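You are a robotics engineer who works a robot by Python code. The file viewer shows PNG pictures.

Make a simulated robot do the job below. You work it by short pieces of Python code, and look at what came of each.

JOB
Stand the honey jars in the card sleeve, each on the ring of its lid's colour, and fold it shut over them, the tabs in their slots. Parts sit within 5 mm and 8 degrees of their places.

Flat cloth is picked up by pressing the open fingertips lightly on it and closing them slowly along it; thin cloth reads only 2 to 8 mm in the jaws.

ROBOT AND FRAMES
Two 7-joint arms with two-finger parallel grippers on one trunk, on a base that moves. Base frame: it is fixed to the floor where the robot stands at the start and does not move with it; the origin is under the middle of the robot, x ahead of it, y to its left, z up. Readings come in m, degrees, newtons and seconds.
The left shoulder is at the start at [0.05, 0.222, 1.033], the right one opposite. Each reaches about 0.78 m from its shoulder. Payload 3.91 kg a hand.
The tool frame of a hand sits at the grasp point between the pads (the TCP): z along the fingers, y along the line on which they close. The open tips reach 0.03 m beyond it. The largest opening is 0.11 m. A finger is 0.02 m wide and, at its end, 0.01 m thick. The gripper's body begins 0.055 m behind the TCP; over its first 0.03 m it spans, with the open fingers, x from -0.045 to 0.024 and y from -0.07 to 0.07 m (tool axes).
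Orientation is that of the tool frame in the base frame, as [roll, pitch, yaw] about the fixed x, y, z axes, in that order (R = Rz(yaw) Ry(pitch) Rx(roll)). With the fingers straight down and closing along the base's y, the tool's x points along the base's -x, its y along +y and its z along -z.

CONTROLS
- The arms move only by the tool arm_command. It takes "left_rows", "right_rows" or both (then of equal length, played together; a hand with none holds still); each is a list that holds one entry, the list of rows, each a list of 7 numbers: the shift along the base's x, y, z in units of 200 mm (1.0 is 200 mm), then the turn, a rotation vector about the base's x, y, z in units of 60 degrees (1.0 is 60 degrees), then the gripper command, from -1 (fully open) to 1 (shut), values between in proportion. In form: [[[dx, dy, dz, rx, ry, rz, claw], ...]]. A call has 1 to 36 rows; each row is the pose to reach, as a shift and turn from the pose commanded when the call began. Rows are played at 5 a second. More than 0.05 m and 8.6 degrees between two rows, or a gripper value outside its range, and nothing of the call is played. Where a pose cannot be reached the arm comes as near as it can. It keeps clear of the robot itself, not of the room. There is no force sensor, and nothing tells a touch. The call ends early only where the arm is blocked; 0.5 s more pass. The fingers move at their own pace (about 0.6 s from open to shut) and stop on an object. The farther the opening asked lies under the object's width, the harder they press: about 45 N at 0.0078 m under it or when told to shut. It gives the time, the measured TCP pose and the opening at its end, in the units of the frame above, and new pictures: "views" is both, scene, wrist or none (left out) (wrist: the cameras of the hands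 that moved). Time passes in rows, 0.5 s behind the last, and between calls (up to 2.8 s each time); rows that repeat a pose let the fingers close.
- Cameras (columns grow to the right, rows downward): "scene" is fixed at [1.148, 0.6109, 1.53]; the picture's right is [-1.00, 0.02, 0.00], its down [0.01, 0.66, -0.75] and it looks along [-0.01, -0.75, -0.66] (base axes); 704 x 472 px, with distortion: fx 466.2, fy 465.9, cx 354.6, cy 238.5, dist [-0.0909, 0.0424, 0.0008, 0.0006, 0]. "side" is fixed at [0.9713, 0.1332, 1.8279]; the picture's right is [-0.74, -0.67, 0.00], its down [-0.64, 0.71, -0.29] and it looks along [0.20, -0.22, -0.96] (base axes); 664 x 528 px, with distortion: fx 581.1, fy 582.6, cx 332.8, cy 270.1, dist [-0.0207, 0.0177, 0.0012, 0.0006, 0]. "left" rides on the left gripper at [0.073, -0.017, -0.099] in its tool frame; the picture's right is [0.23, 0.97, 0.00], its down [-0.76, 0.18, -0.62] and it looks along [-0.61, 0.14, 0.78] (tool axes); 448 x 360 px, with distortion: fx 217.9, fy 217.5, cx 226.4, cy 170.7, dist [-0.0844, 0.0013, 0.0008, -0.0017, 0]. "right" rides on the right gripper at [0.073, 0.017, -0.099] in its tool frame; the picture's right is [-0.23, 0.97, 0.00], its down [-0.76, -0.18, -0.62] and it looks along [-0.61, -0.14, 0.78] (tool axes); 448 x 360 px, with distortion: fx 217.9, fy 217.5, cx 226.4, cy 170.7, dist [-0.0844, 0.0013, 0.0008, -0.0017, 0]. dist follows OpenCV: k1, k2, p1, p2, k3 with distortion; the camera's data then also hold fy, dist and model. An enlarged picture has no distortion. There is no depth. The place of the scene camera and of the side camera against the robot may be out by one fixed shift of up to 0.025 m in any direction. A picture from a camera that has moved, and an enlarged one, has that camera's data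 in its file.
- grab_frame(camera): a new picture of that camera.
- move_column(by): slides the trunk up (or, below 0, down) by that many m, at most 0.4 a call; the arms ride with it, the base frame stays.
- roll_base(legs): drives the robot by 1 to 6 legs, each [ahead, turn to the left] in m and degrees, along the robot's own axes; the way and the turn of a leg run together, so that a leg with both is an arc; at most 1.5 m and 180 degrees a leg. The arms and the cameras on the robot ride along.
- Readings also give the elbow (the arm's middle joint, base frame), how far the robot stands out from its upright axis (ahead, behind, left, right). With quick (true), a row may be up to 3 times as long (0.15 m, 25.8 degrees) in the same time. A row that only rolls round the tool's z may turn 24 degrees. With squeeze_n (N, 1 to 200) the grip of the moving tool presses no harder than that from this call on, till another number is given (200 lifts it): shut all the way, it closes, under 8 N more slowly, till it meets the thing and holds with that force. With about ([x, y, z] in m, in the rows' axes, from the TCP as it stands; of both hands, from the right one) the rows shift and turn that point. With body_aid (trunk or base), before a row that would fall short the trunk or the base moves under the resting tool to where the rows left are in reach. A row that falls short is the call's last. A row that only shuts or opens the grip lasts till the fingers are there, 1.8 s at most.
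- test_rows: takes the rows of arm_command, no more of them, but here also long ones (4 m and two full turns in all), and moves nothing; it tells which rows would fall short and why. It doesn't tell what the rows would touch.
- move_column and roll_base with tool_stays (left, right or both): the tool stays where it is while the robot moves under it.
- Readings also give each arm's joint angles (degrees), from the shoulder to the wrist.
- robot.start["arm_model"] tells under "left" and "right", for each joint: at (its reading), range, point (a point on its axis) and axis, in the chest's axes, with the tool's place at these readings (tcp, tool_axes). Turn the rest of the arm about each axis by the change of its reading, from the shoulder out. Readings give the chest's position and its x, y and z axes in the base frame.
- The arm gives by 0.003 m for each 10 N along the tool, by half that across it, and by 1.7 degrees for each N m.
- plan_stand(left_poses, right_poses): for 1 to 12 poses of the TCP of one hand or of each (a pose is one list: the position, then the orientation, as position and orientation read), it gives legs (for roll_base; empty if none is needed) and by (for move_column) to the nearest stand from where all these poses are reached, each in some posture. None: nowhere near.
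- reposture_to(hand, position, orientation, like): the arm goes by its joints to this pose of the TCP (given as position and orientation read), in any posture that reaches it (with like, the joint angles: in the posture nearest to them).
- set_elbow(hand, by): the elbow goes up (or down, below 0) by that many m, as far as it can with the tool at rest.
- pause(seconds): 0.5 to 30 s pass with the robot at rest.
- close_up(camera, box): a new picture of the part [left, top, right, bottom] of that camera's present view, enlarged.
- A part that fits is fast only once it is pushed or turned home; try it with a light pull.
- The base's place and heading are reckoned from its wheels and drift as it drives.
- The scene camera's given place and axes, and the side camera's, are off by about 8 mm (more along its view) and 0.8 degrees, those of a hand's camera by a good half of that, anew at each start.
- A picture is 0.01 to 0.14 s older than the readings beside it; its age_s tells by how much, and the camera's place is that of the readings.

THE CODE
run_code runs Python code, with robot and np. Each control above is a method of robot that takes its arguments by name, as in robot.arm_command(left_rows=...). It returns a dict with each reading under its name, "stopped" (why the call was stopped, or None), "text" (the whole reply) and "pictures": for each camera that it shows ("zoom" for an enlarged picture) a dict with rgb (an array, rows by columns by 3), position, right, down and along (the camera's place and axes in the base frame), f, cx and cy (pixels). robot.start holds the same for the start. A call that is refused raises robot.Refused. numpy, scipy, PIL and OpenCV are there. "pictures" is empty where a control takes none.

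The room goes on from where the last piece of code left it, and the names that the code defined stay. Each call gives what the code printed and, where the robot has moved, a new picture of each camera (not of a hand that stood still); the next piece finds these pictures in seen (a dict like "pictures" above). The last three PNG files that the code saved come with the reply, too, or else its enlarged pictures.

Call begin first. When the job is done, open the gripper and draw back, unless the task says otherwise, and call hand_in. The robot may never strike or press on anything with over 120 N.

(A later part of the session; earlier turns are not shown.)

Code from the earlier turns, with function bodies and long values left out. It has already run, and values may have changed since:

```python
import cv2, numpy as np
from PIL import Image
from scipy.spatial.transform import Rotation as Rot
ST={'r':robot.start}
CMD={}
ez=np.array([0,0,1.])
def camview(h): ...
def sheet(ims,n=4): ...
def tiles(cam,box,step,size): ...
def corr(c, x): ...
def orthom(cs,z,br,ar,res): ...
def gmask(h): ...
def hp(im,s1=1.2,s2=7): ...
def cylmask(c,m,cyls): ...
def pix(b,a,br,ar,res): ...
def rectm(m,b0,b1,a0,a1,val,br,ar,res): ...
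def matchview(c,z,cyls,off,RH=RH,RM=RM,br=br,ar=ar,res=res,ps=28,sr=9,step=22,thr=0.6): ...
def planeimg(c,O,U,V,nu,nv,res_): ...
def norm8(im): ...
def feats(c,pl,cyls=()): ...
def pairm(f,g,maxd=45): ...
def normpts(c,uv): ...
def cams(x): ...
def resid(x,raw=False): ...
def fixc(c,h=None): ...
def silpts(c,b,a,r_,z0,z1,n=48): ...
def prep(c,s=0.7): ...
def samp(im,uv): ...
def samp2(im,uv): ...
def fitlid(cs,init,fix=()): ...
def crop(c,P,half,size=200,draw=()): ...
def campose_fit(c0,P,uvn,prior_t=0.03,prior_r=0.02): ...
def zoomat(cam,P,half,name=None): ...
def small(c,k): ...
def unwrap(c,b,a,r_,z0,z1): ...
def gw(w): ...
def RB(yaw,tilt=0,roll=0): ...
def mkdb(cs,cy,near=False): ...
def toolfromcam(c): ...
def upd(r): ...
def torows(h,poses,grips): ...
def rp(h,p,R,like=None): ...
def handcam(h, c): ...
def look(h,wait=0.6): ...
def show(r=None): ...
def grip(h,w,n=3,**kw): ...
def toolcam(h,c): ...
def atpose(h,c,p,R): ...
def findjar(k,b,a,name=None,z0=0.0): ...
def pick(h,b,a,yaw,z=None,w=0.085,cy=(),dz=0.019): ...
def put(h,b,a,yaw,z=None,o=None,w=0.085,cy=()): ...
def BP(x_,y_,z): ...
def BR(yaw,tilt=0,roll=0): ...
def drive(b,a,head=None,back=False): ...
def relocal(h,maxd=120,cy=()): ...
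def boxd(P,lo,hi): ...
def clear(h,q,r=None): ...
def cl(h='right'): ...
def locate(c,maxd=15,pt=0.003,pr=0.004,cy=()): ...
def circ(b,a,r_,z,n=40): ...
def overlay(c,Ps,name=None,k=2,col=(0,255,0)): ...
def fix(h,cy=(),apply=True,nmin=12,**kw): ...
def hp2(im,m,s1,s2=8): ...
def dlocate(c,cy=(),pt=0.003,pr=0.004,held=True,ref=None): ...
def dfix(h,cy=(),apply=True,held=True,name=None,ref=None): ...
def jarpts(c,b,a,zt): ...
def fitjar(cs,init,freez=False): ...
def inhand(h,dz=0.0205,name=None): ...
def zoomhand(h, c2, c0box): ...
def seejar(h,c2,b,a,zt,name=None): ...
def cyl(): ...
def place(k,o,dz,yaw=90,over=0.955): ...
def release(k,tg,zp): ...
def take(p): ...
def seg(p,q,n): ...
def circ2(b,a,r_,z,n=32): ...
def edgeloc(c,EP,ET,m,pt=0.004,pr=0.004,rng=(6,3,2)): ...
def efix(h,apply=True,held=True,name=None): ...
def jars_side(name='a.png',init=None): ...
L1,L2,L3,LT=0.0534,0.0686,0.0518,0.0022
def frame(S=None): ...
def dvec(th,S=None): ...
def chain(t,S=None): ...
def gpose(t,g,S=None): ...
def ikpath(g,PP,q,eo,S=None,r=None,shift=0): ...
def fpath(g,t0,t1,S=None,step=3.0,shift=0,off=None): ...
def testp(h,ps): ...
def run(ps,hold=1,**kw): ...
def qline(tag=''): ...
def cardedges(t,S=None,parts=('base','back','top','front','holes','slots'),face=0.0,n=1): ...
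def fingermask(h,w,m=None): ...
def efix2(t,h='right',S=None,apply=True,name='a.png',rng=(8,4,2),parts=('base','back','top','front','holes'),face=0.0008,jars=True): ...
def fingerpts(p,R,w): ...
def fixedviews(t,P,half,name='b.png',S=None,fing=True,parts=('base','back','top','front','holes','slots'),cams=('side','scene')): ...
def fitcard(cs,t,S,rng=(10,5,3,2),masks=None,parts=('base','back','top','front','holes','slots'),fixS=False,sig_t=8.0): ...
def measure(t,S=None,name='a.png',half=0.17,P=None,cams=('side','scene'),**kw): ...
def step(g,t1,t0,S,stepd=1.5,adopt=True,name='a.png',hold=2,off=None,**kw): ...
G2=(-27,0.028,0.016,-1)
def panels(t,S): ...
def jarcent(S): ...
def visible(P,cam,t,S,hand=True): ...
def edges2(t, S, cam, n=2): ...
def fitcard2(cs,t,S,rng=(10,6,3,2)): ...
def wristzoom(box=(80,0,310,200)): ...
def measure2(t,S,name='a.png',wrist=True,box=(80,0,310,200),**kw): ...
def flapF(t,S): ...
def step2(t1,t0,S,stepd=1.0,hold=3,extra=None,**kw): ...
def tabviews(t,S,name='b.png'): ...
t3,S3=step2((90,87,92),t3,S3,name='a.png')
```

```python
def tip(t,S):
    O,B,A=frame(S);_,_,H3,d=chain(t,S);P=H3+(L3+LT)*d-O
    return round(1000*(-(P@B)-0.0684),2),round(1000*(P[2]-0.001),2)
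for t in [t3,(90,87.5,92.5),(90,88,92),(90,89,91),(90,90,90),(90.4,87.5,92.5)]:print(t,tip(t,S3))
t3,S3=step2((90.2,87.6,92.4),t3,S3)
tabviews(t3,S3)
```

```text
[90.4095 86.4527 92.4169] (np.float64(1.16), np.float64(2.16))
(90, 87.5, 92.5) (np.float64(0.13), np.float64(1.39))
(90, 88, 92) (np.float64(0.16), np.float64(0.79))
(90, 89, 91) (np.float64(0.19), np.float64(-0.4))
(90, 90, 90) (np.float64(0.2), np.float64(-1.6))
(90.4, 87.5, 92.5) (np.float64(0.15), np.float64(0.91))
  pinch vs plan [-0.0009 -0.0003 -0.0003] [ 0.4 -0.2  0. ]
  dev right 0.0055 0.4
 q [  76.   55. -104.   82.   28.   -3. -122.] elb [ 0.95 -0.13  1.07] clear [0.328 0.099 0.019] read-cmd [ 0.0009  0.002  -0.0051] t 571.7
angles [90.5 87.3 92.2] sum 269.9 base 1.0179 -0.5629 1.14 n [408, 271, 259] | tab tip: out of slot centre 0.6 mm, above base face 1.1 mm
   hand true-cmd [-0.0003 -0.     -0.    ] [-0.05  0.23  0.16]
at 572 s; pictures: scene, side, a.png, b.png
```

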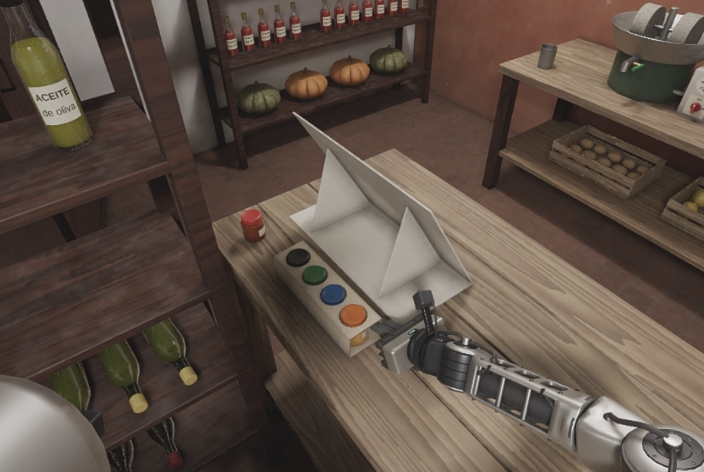

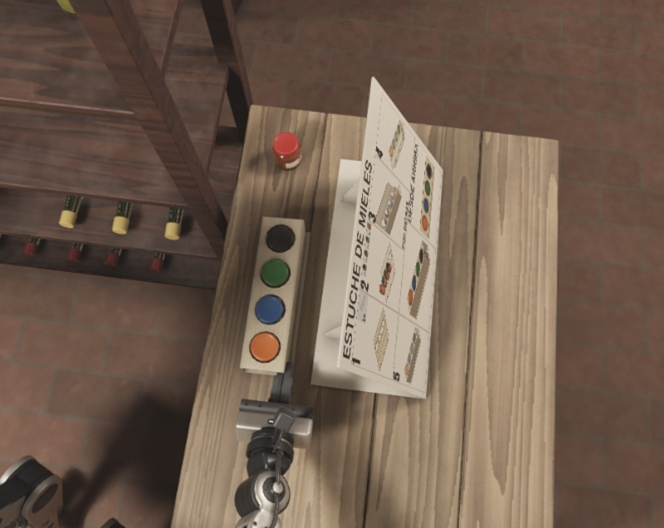

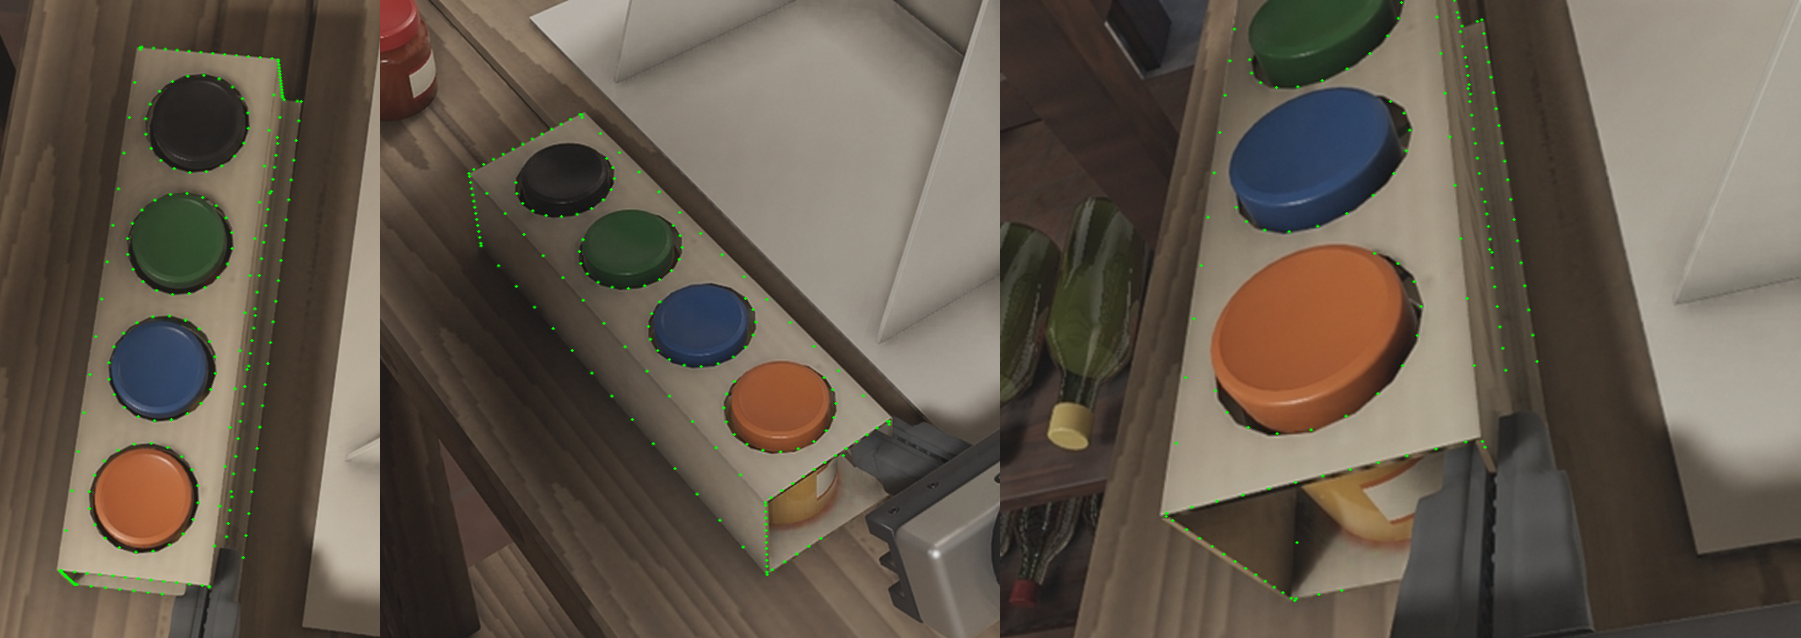

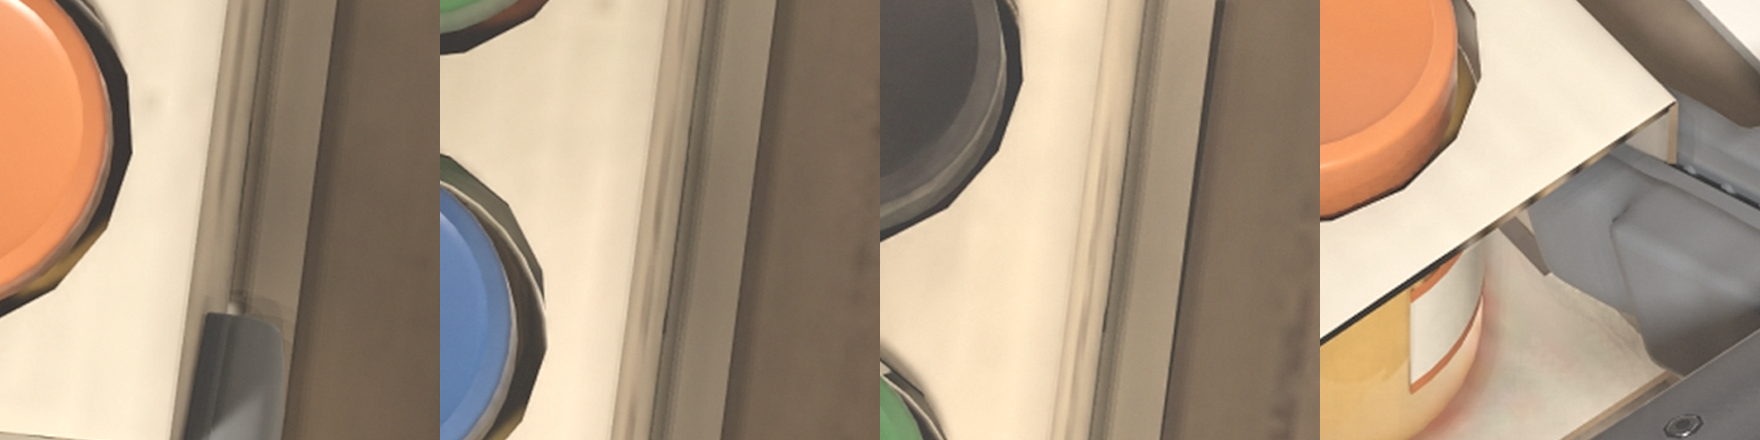

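```python
print(tip((90.4,88.8,91.2),S3))
t3,S3=step2((90.4,88.8,91.2),t3,S3)
tabviews(t3,S3)
```

```text
(np.float64(0.19), np.float64(-0.64))
  pinch vs plan [-0.0007 -0.0003 -0.0003] [ 0.3 -0.2 -0. ]
  dev right 0.0058 0.1
 q [  76.   55. -103.   82.   28.   -3. -121.] elb [ 0.95 -0.13  1.07] clear [0.328 0.1   0.017] read-cmd [ 0.0017  0.0019 -0.0052] t 572.8
angles [90.3 88.4 91.7] sum 270.5 base 1.0179 -0.5629 1.13 n [403, 263, 259] | tab tip: out of slot centre 0.1 mm, above base face -0.2 mm
   hand true-cmd [0.0001 0.0001 0.0007] [ 0.05  0.03 -0.15]
at 573 s; pictures: scene, side, a.png, b.png
```

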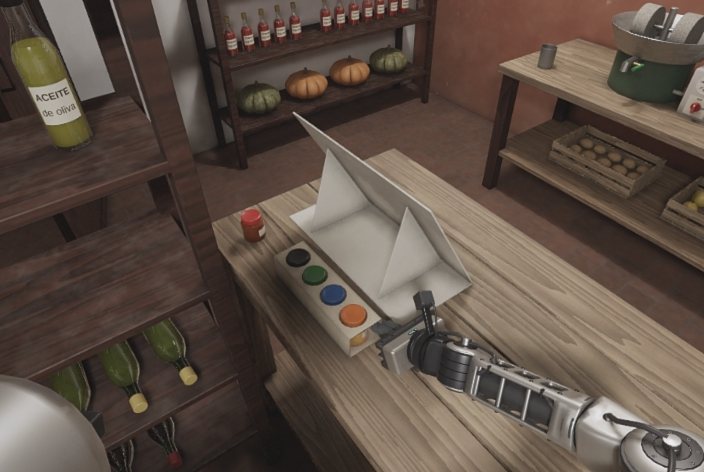

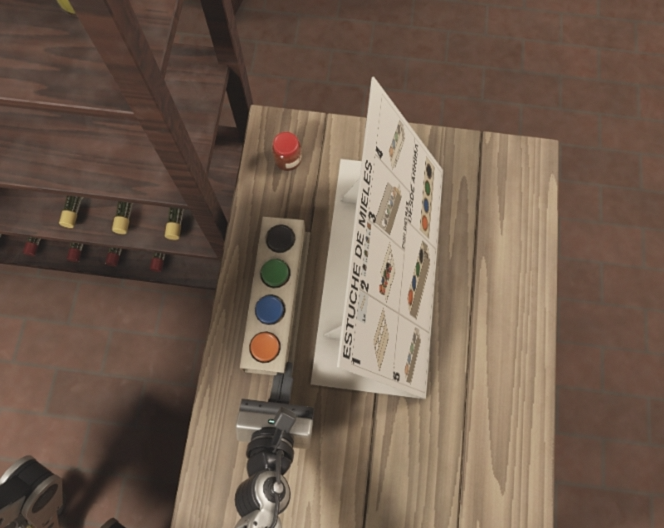

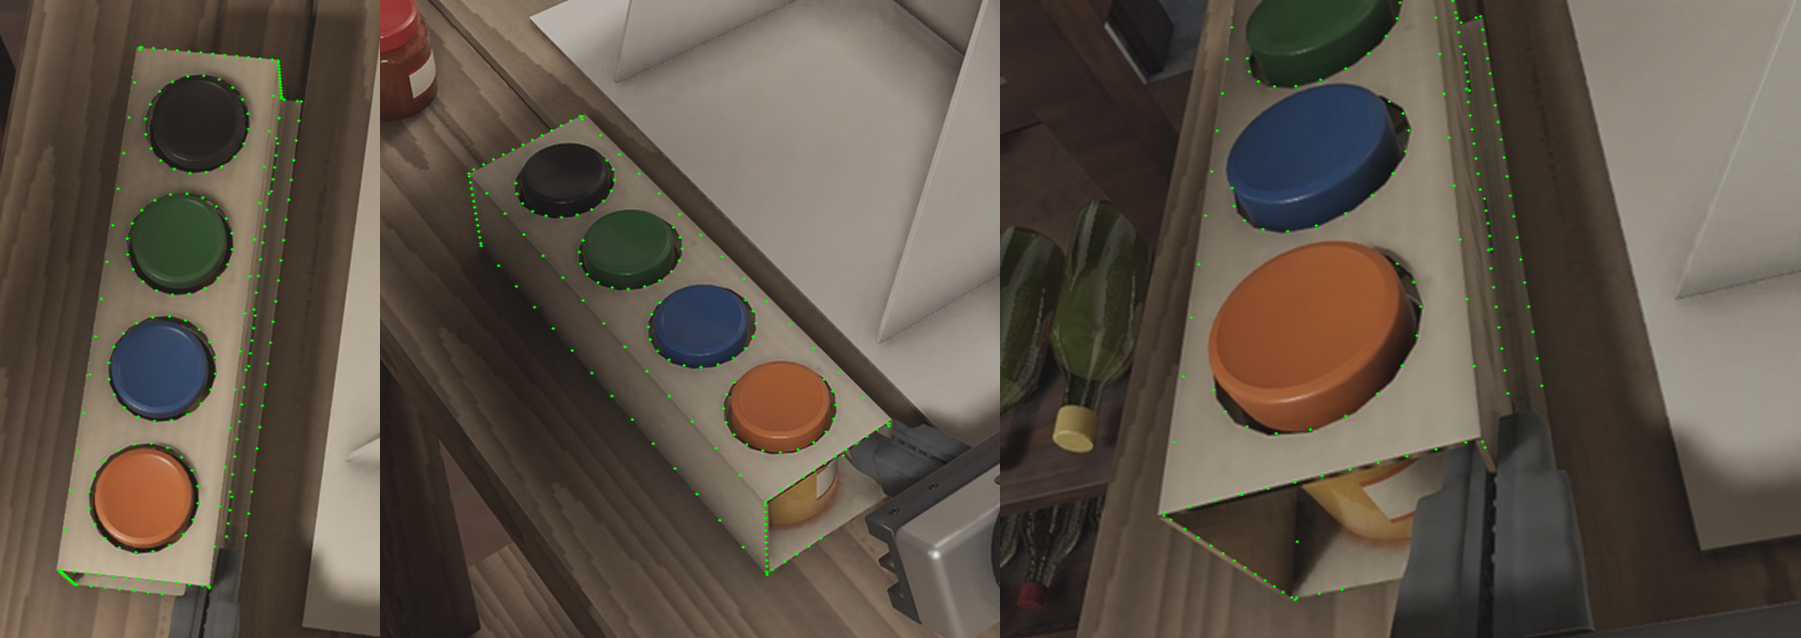

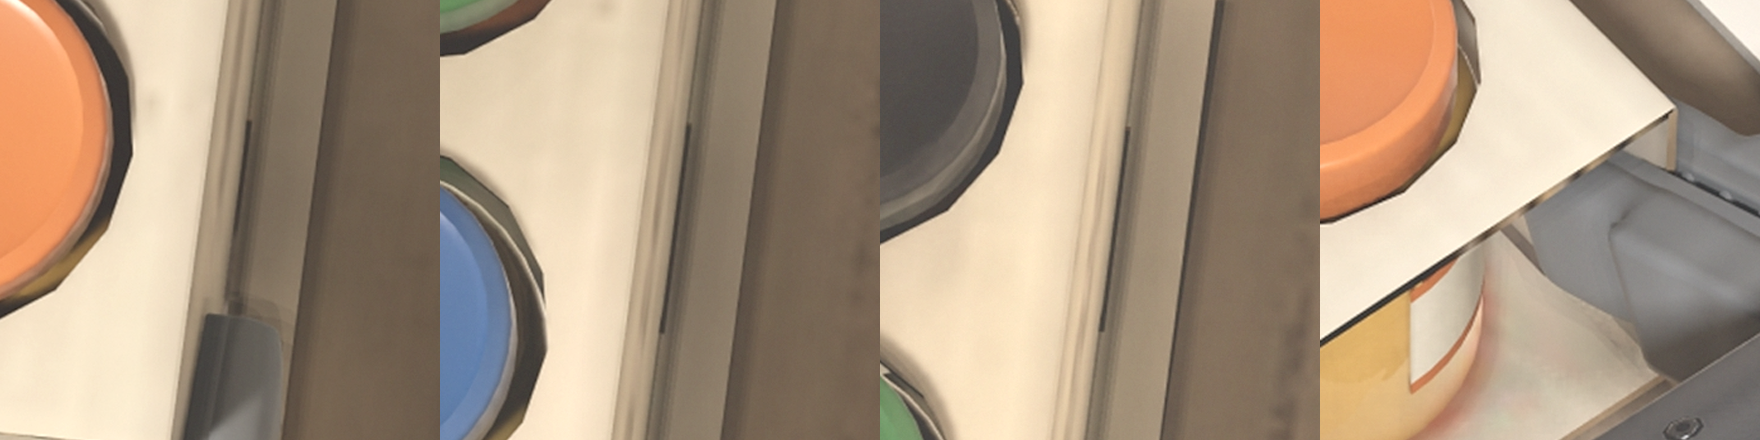

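```python
print(tip((90.2,89.9,90.1),S3))
t3,S3=step2((90.2,89.9,90.1),t3,S3,extra=-0.0004*ez)
tabviews(t3,S3)
```

```text
(np.float64(0.2), np.float64(-1.72))
  pinch vs plan [-0.001  -0.0002 -0.0003] [ 0.4 -0.1  0. ]
  dev right 0.0047 0.3
 q [  76.   55. -103.   82.   28.   -3. -121.] elb [ 0.95 -0.13  1.07] clear [0.328 0.1   0.016] read-cmd [ 0.0009  0.0009 -0.0045] t 573.9
angles [90.7 89.7 90.2] sum 270.6 base 1.0179 -0.5629 1.14 n [404, 258, 252] | tab tip: out of slot centre 0.3 mm, above base face -2.1 mm
   hand true-cmd [-0.0003 -0.0001 -0.0001] [-0.01 -0.21  0.01]
at 574 s; pictures: scene, side, a.png, b.png
```

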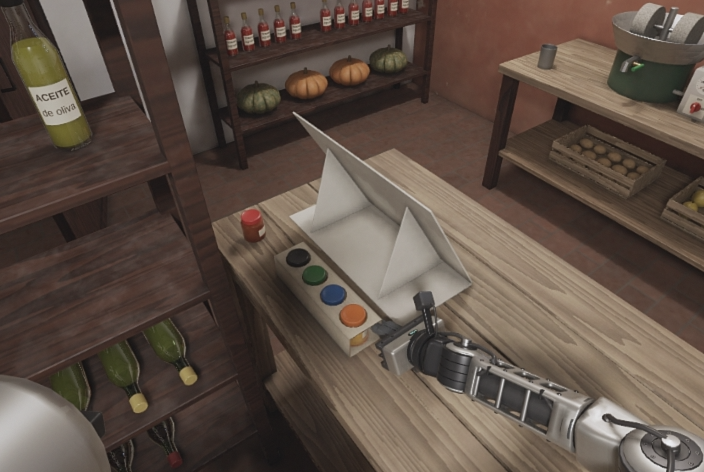

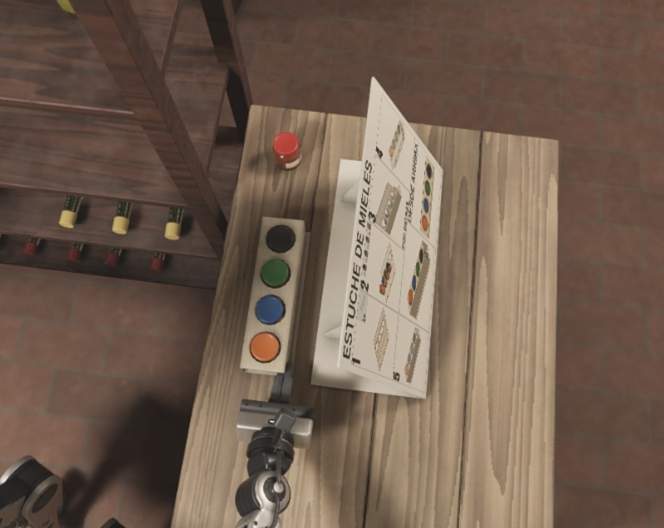

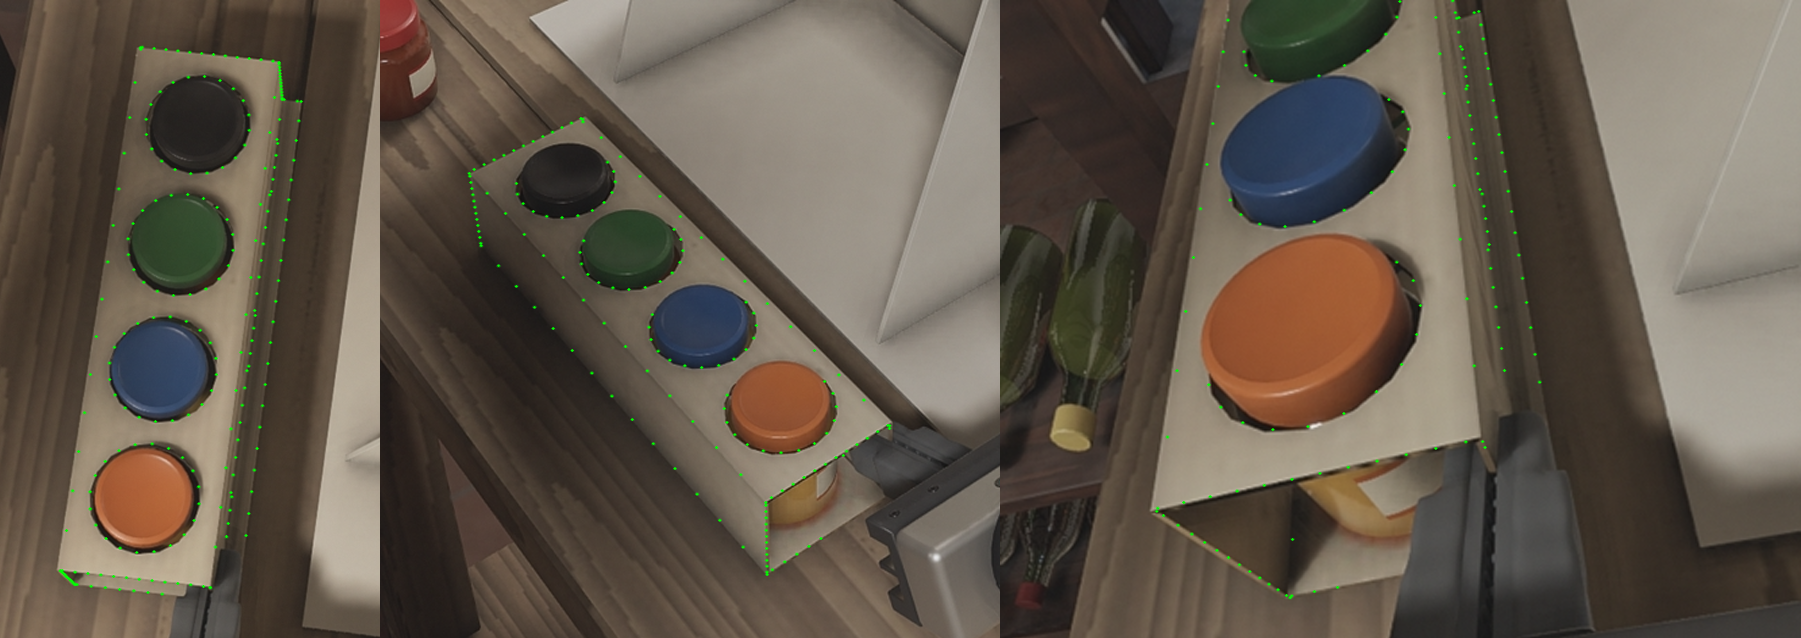

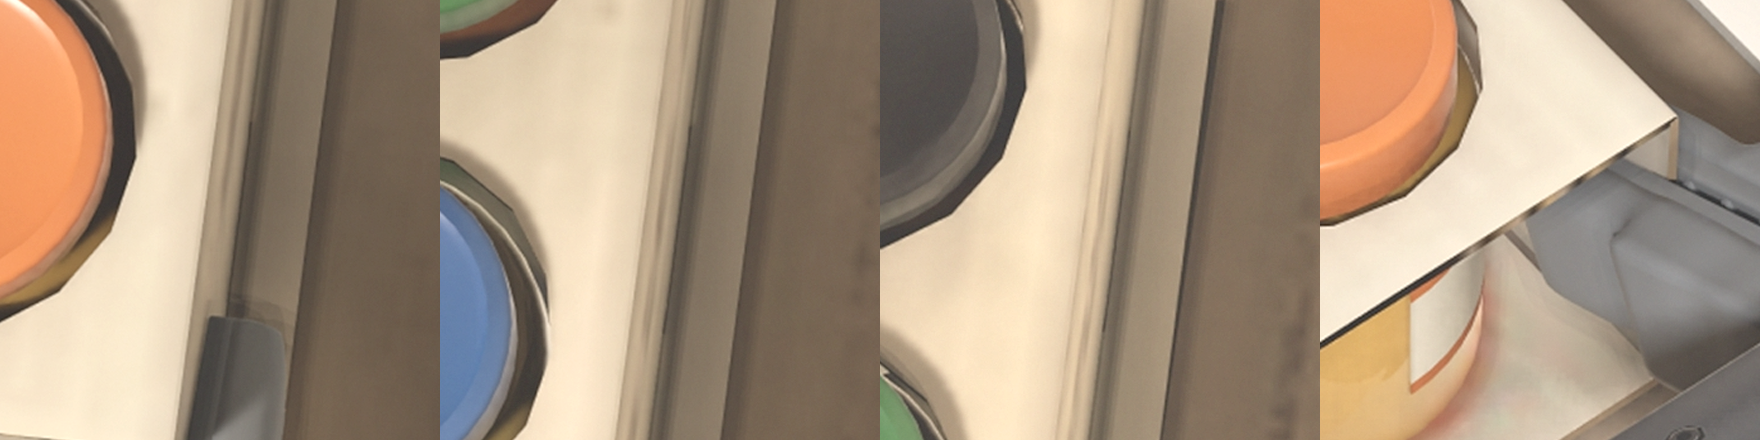

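```python
O,B,A=frame(S3)
tprev=np.array(t3)
t3,S3=step2(tuple(t3),t3,S3,extra=-0.0015*ez+0.0002*B,hold=5)
tabviews(t3,S3)
```

```text
pinch vs plan [-0.0008 -0.0003 -0.0003] [0.4 0.1 0. ]
  dev right 0.0067 0.2
 q [  75.   55. -103.   82.   28.   -3. -121.] elb [ 0.95 -0.12  1.07] clear [0.328 0.101 0.014] read-cmd [ 0.0011  0.0029 -0.0059] t 575.4
angles [90.7 90.4 89.7] sum 270.7 base 1.018 -0.5629 1.12 n [400, 259, 255] | tab tip: out of slot centre 0.1 mm, above base face -2.9 mm
   hand true-cmd [-0.0001  0.0001  0.0007] [ 0.   -0.07 -0.04]
at 575 s; pictures: scene, side, a.png, b.png
```

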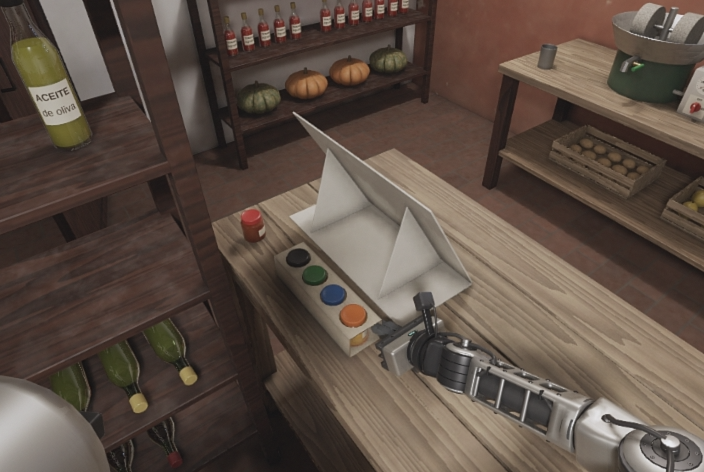

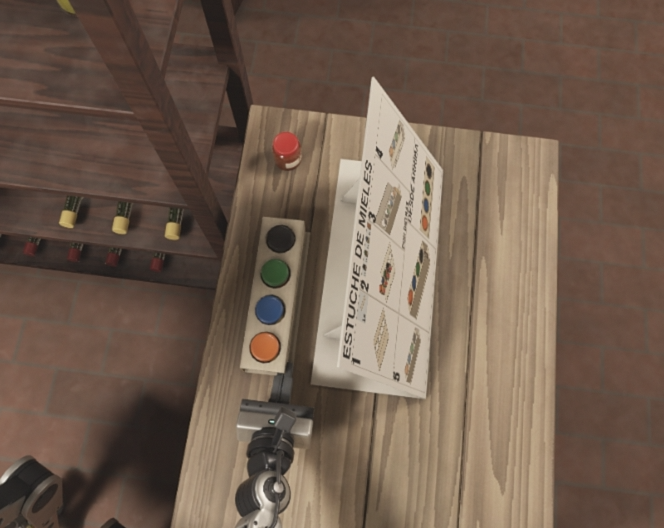

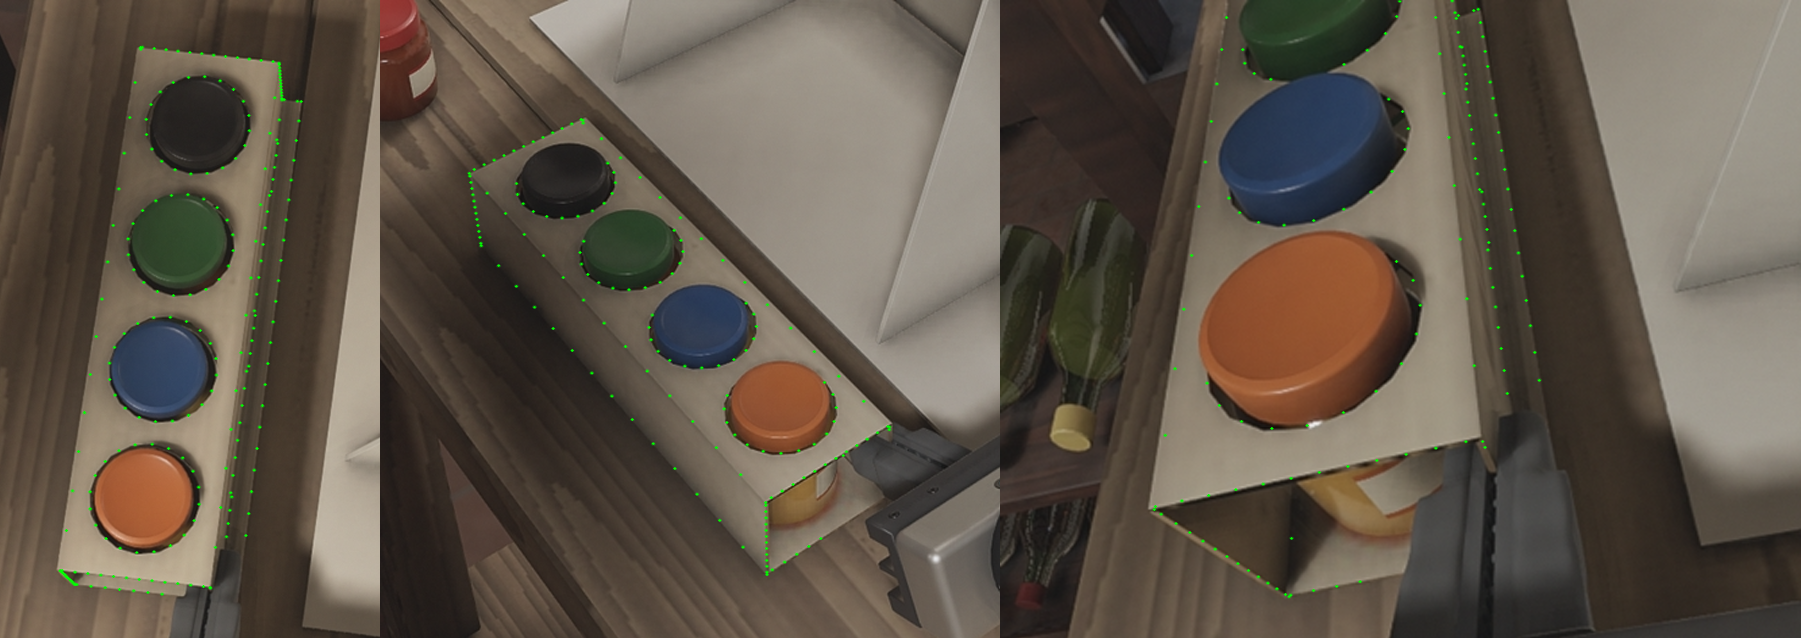

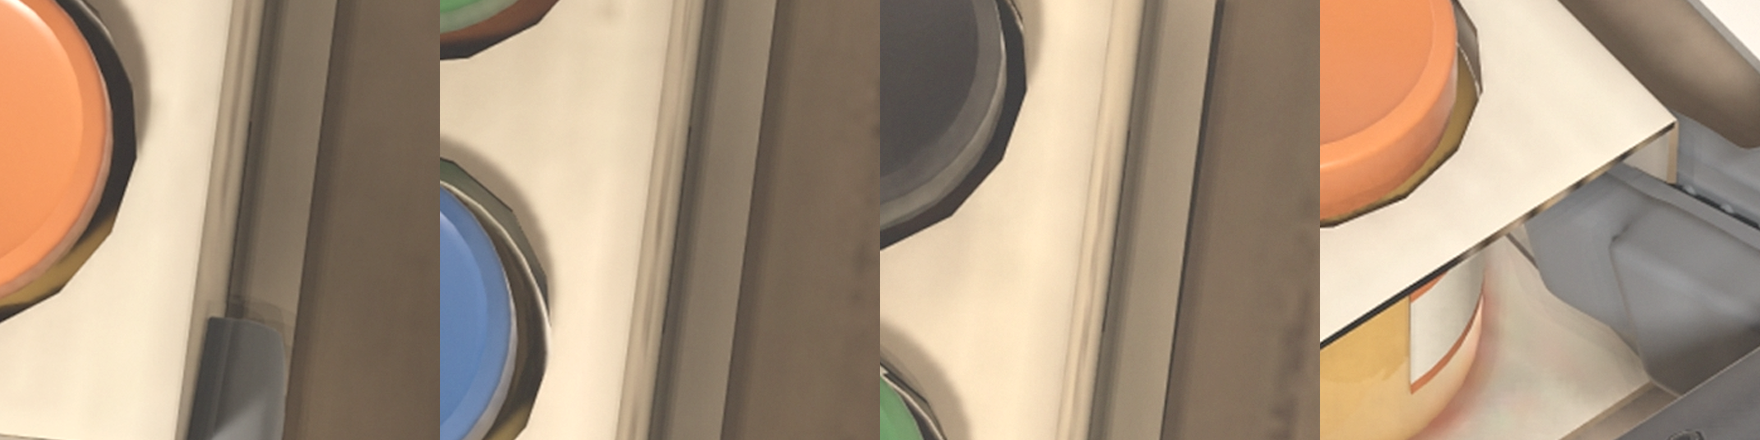

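```python
tprev=np.array(t3)
t3,S3=step2(tuple(t3),t3,S3,extra=-0.0018*ez,hold=5)
tabviews(t3,S3)
```

```text
pinch vs plan [-0.0009 -0.0003 -0.0003] [0.4 0.2 0. ]
  dev right 0.0061 0.3
 q [  75.   55. -103.   82.   28.   -2. -121.] elb [ 0.95 -0.13  1.07] clear [0.328 0.101 0.013] read-cmd [ 0.001   0.0029 -0.0053] t 576.9
angles [91.  90.5 89.6] sum 271.0 base 1.0181 -0.5629 1.08 n [394, 260, 253] | tab tip: out of slot centre 0.1 mm, above base face -3.3 mm
   hand true-cmd [-0.      0.0001  0.0014] [-0.01 -0.22 -0.06]
at 577 s; pictures: scene, side, a.png, b.png
```

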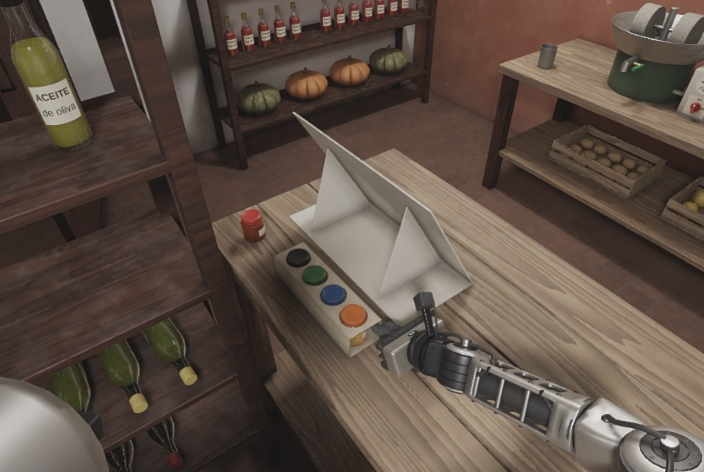

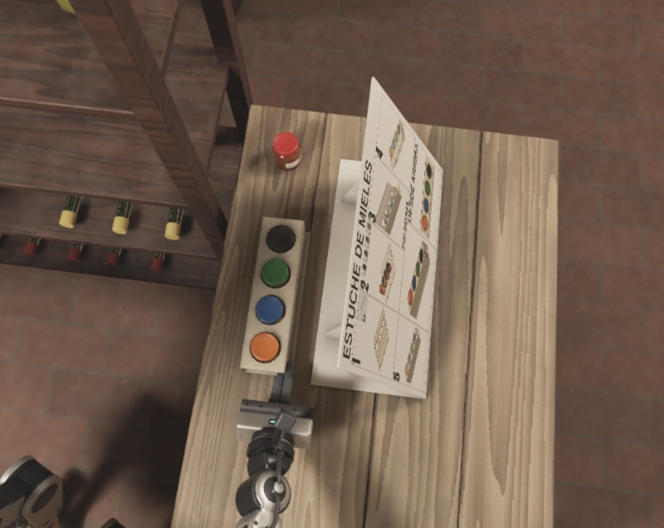

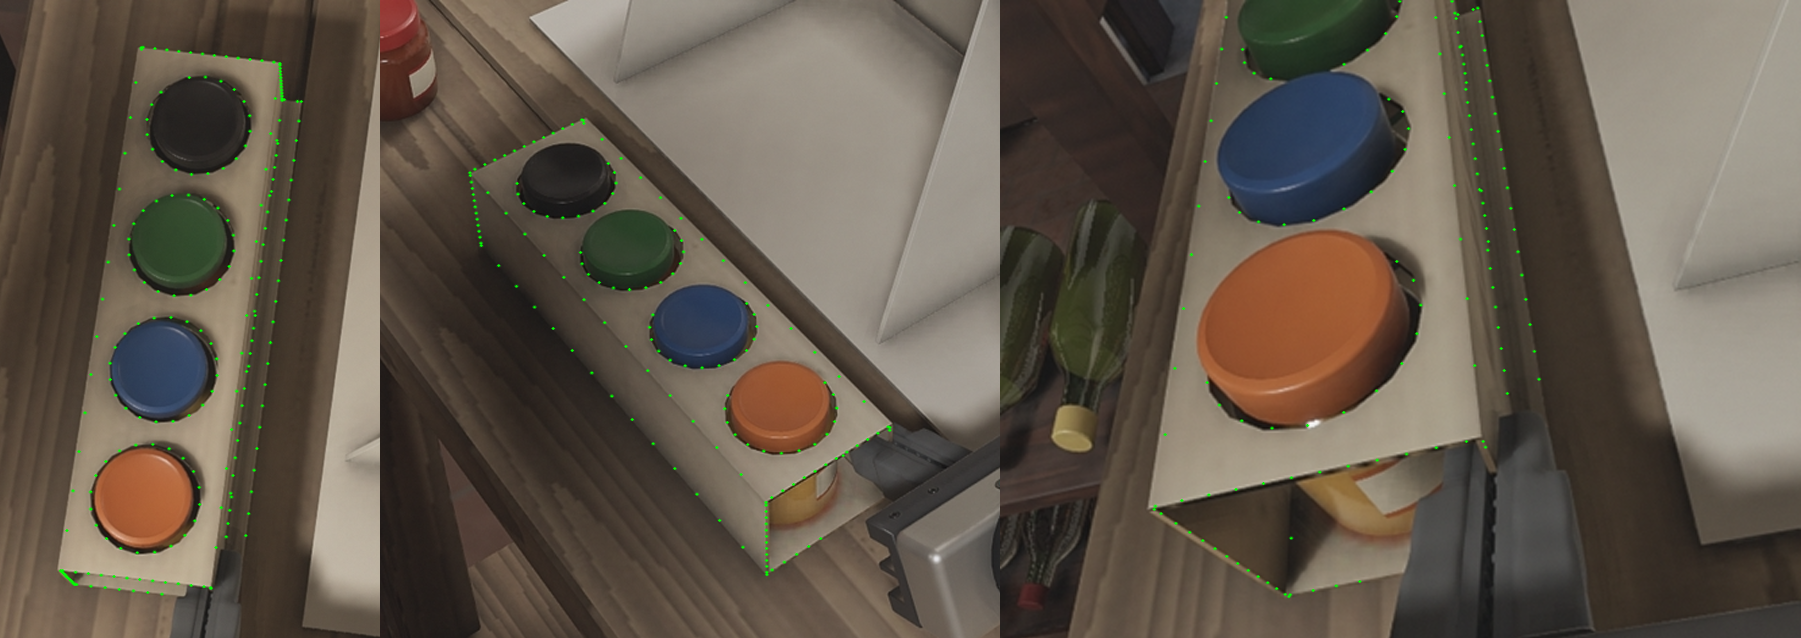

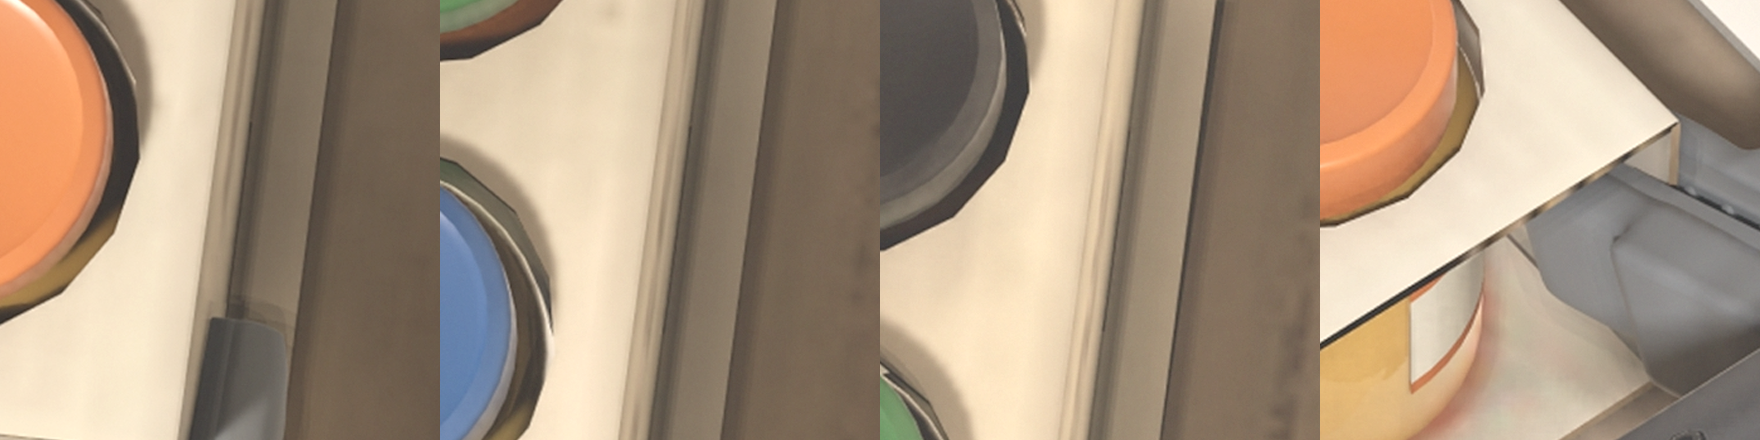

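```python
robot.pause(seconds=1.5)
p,R=CMD['right'];run([(p+0.0012*ez,R)],hold=1)
grip('right',0.007,n=4,tol=0.016)
t4,S4=measure2(t3,S3)
tabviews(t4,S4)
```

```text
  dev right 0.0073 0.3
  dev right 0.0083 0.2
width 0.0074
angles [90.8 90.6 89.5] sum 270.9 base 1.0184 -0.563 0.98 n [390, 247, 242] | tab tip: out of slot centre 0.1 mm, above base face -3.3 mm
   hand true-cmd [ 0.001   0.0009 -0.0019] [ 0.29  0.09 -0.14]
at 580 s; pictures: scene, right, side, a.png, b.png
```

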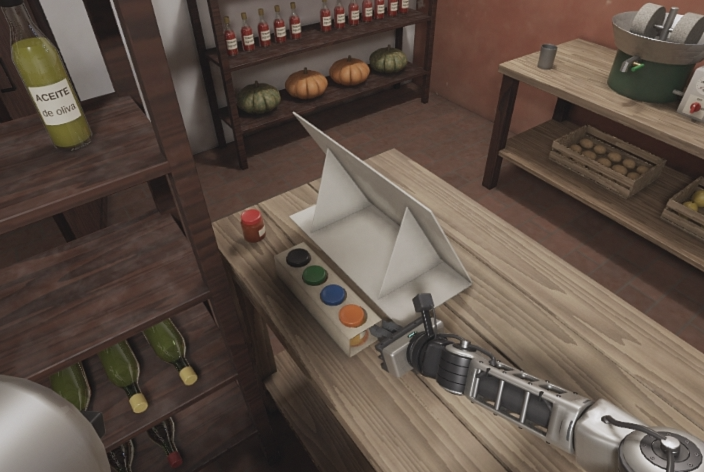

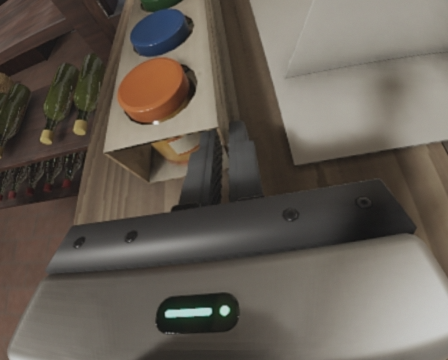

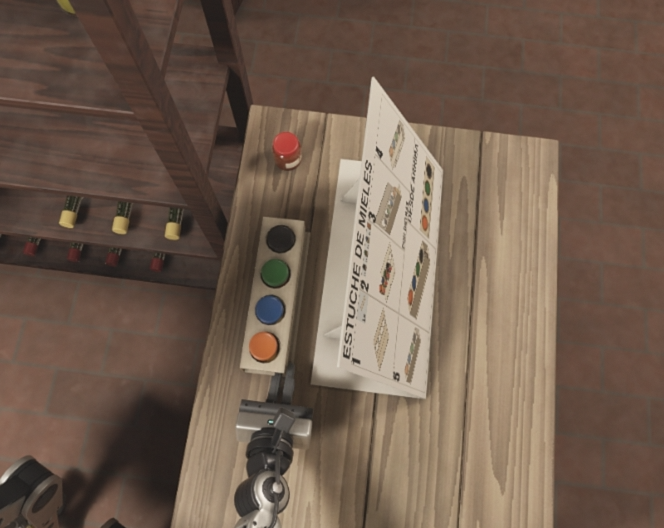

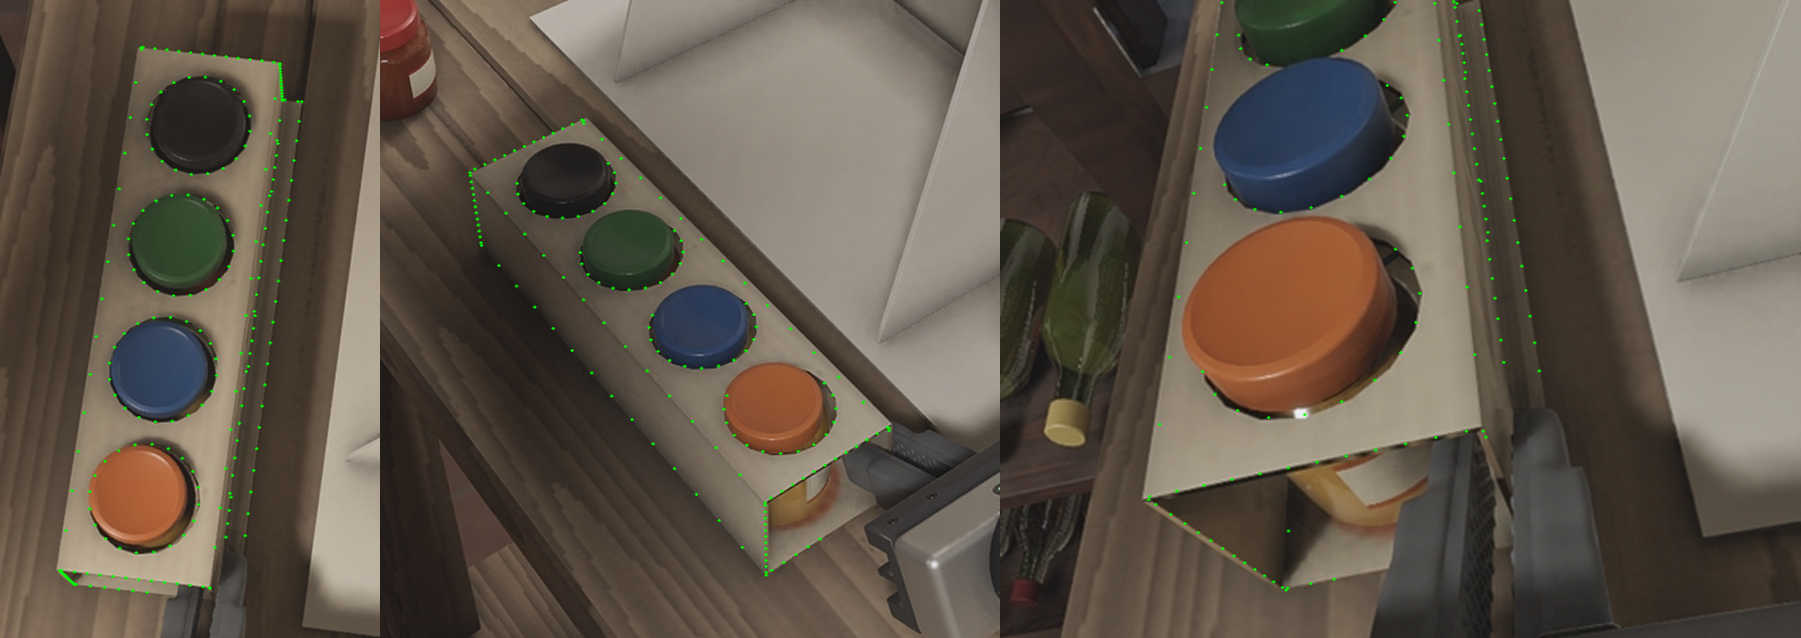

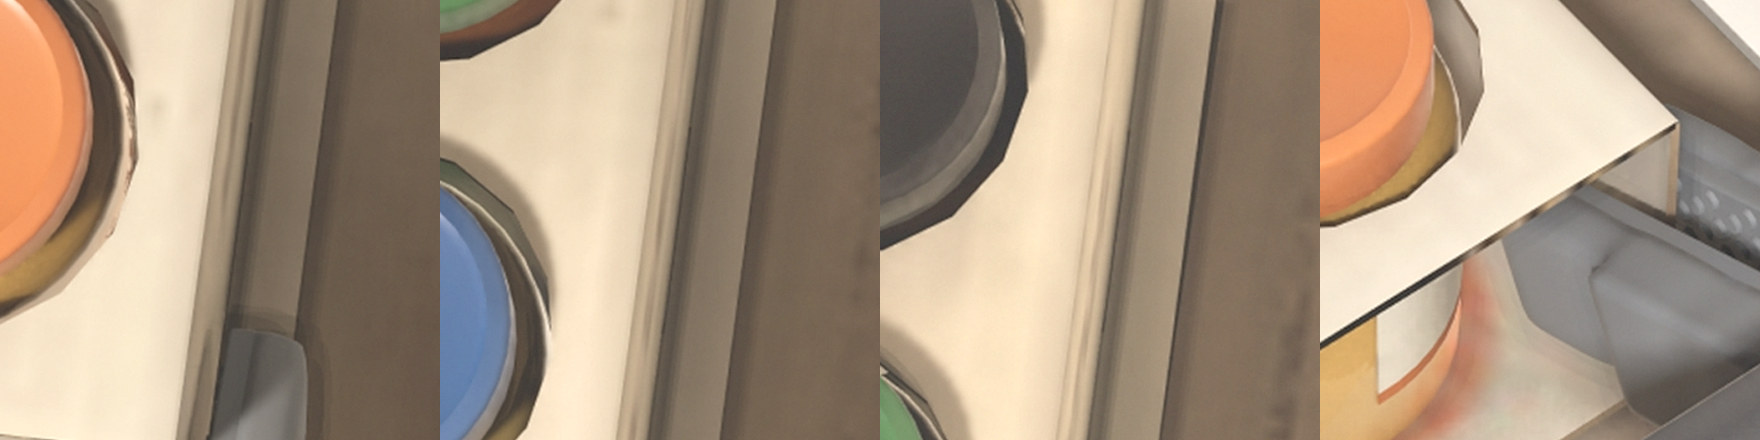

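```python
CMD['right']=ST['true'];p,R=CMD['right'];O,B,A=frame(S4)
ps=[(p+A*s+ez*0.3*s,R) for s in np.linspace(0.004,0.05,10)]
run(ps,hold=2);qline()
t4,S4=measure2(t4,S4)
tabviews(t4,S4)
```

```text
  dev right 0.0048 0.2
 q [  75.   65. -102.   93.   25.   -5. -121.] elb [ 0.94 -0.08  1.08] clear [0.376 0.126 0.028] read-cmd [ 0.      0.0013 -0.0046] t 582.6
angles [90.8 90.5 89.3] sum 270.7 base 1.0183 -0.563 1.0 n [433, 281, 268] | tab tip: out of slot centre 0.3 mm, above base face -3.2 mm
   hand true-cmd [-0.0008 -0.0023  0.0004] [ 0.02  0.05 -0.07]
at 583 s; pictures: scene, right, side, a.png, b.png
```

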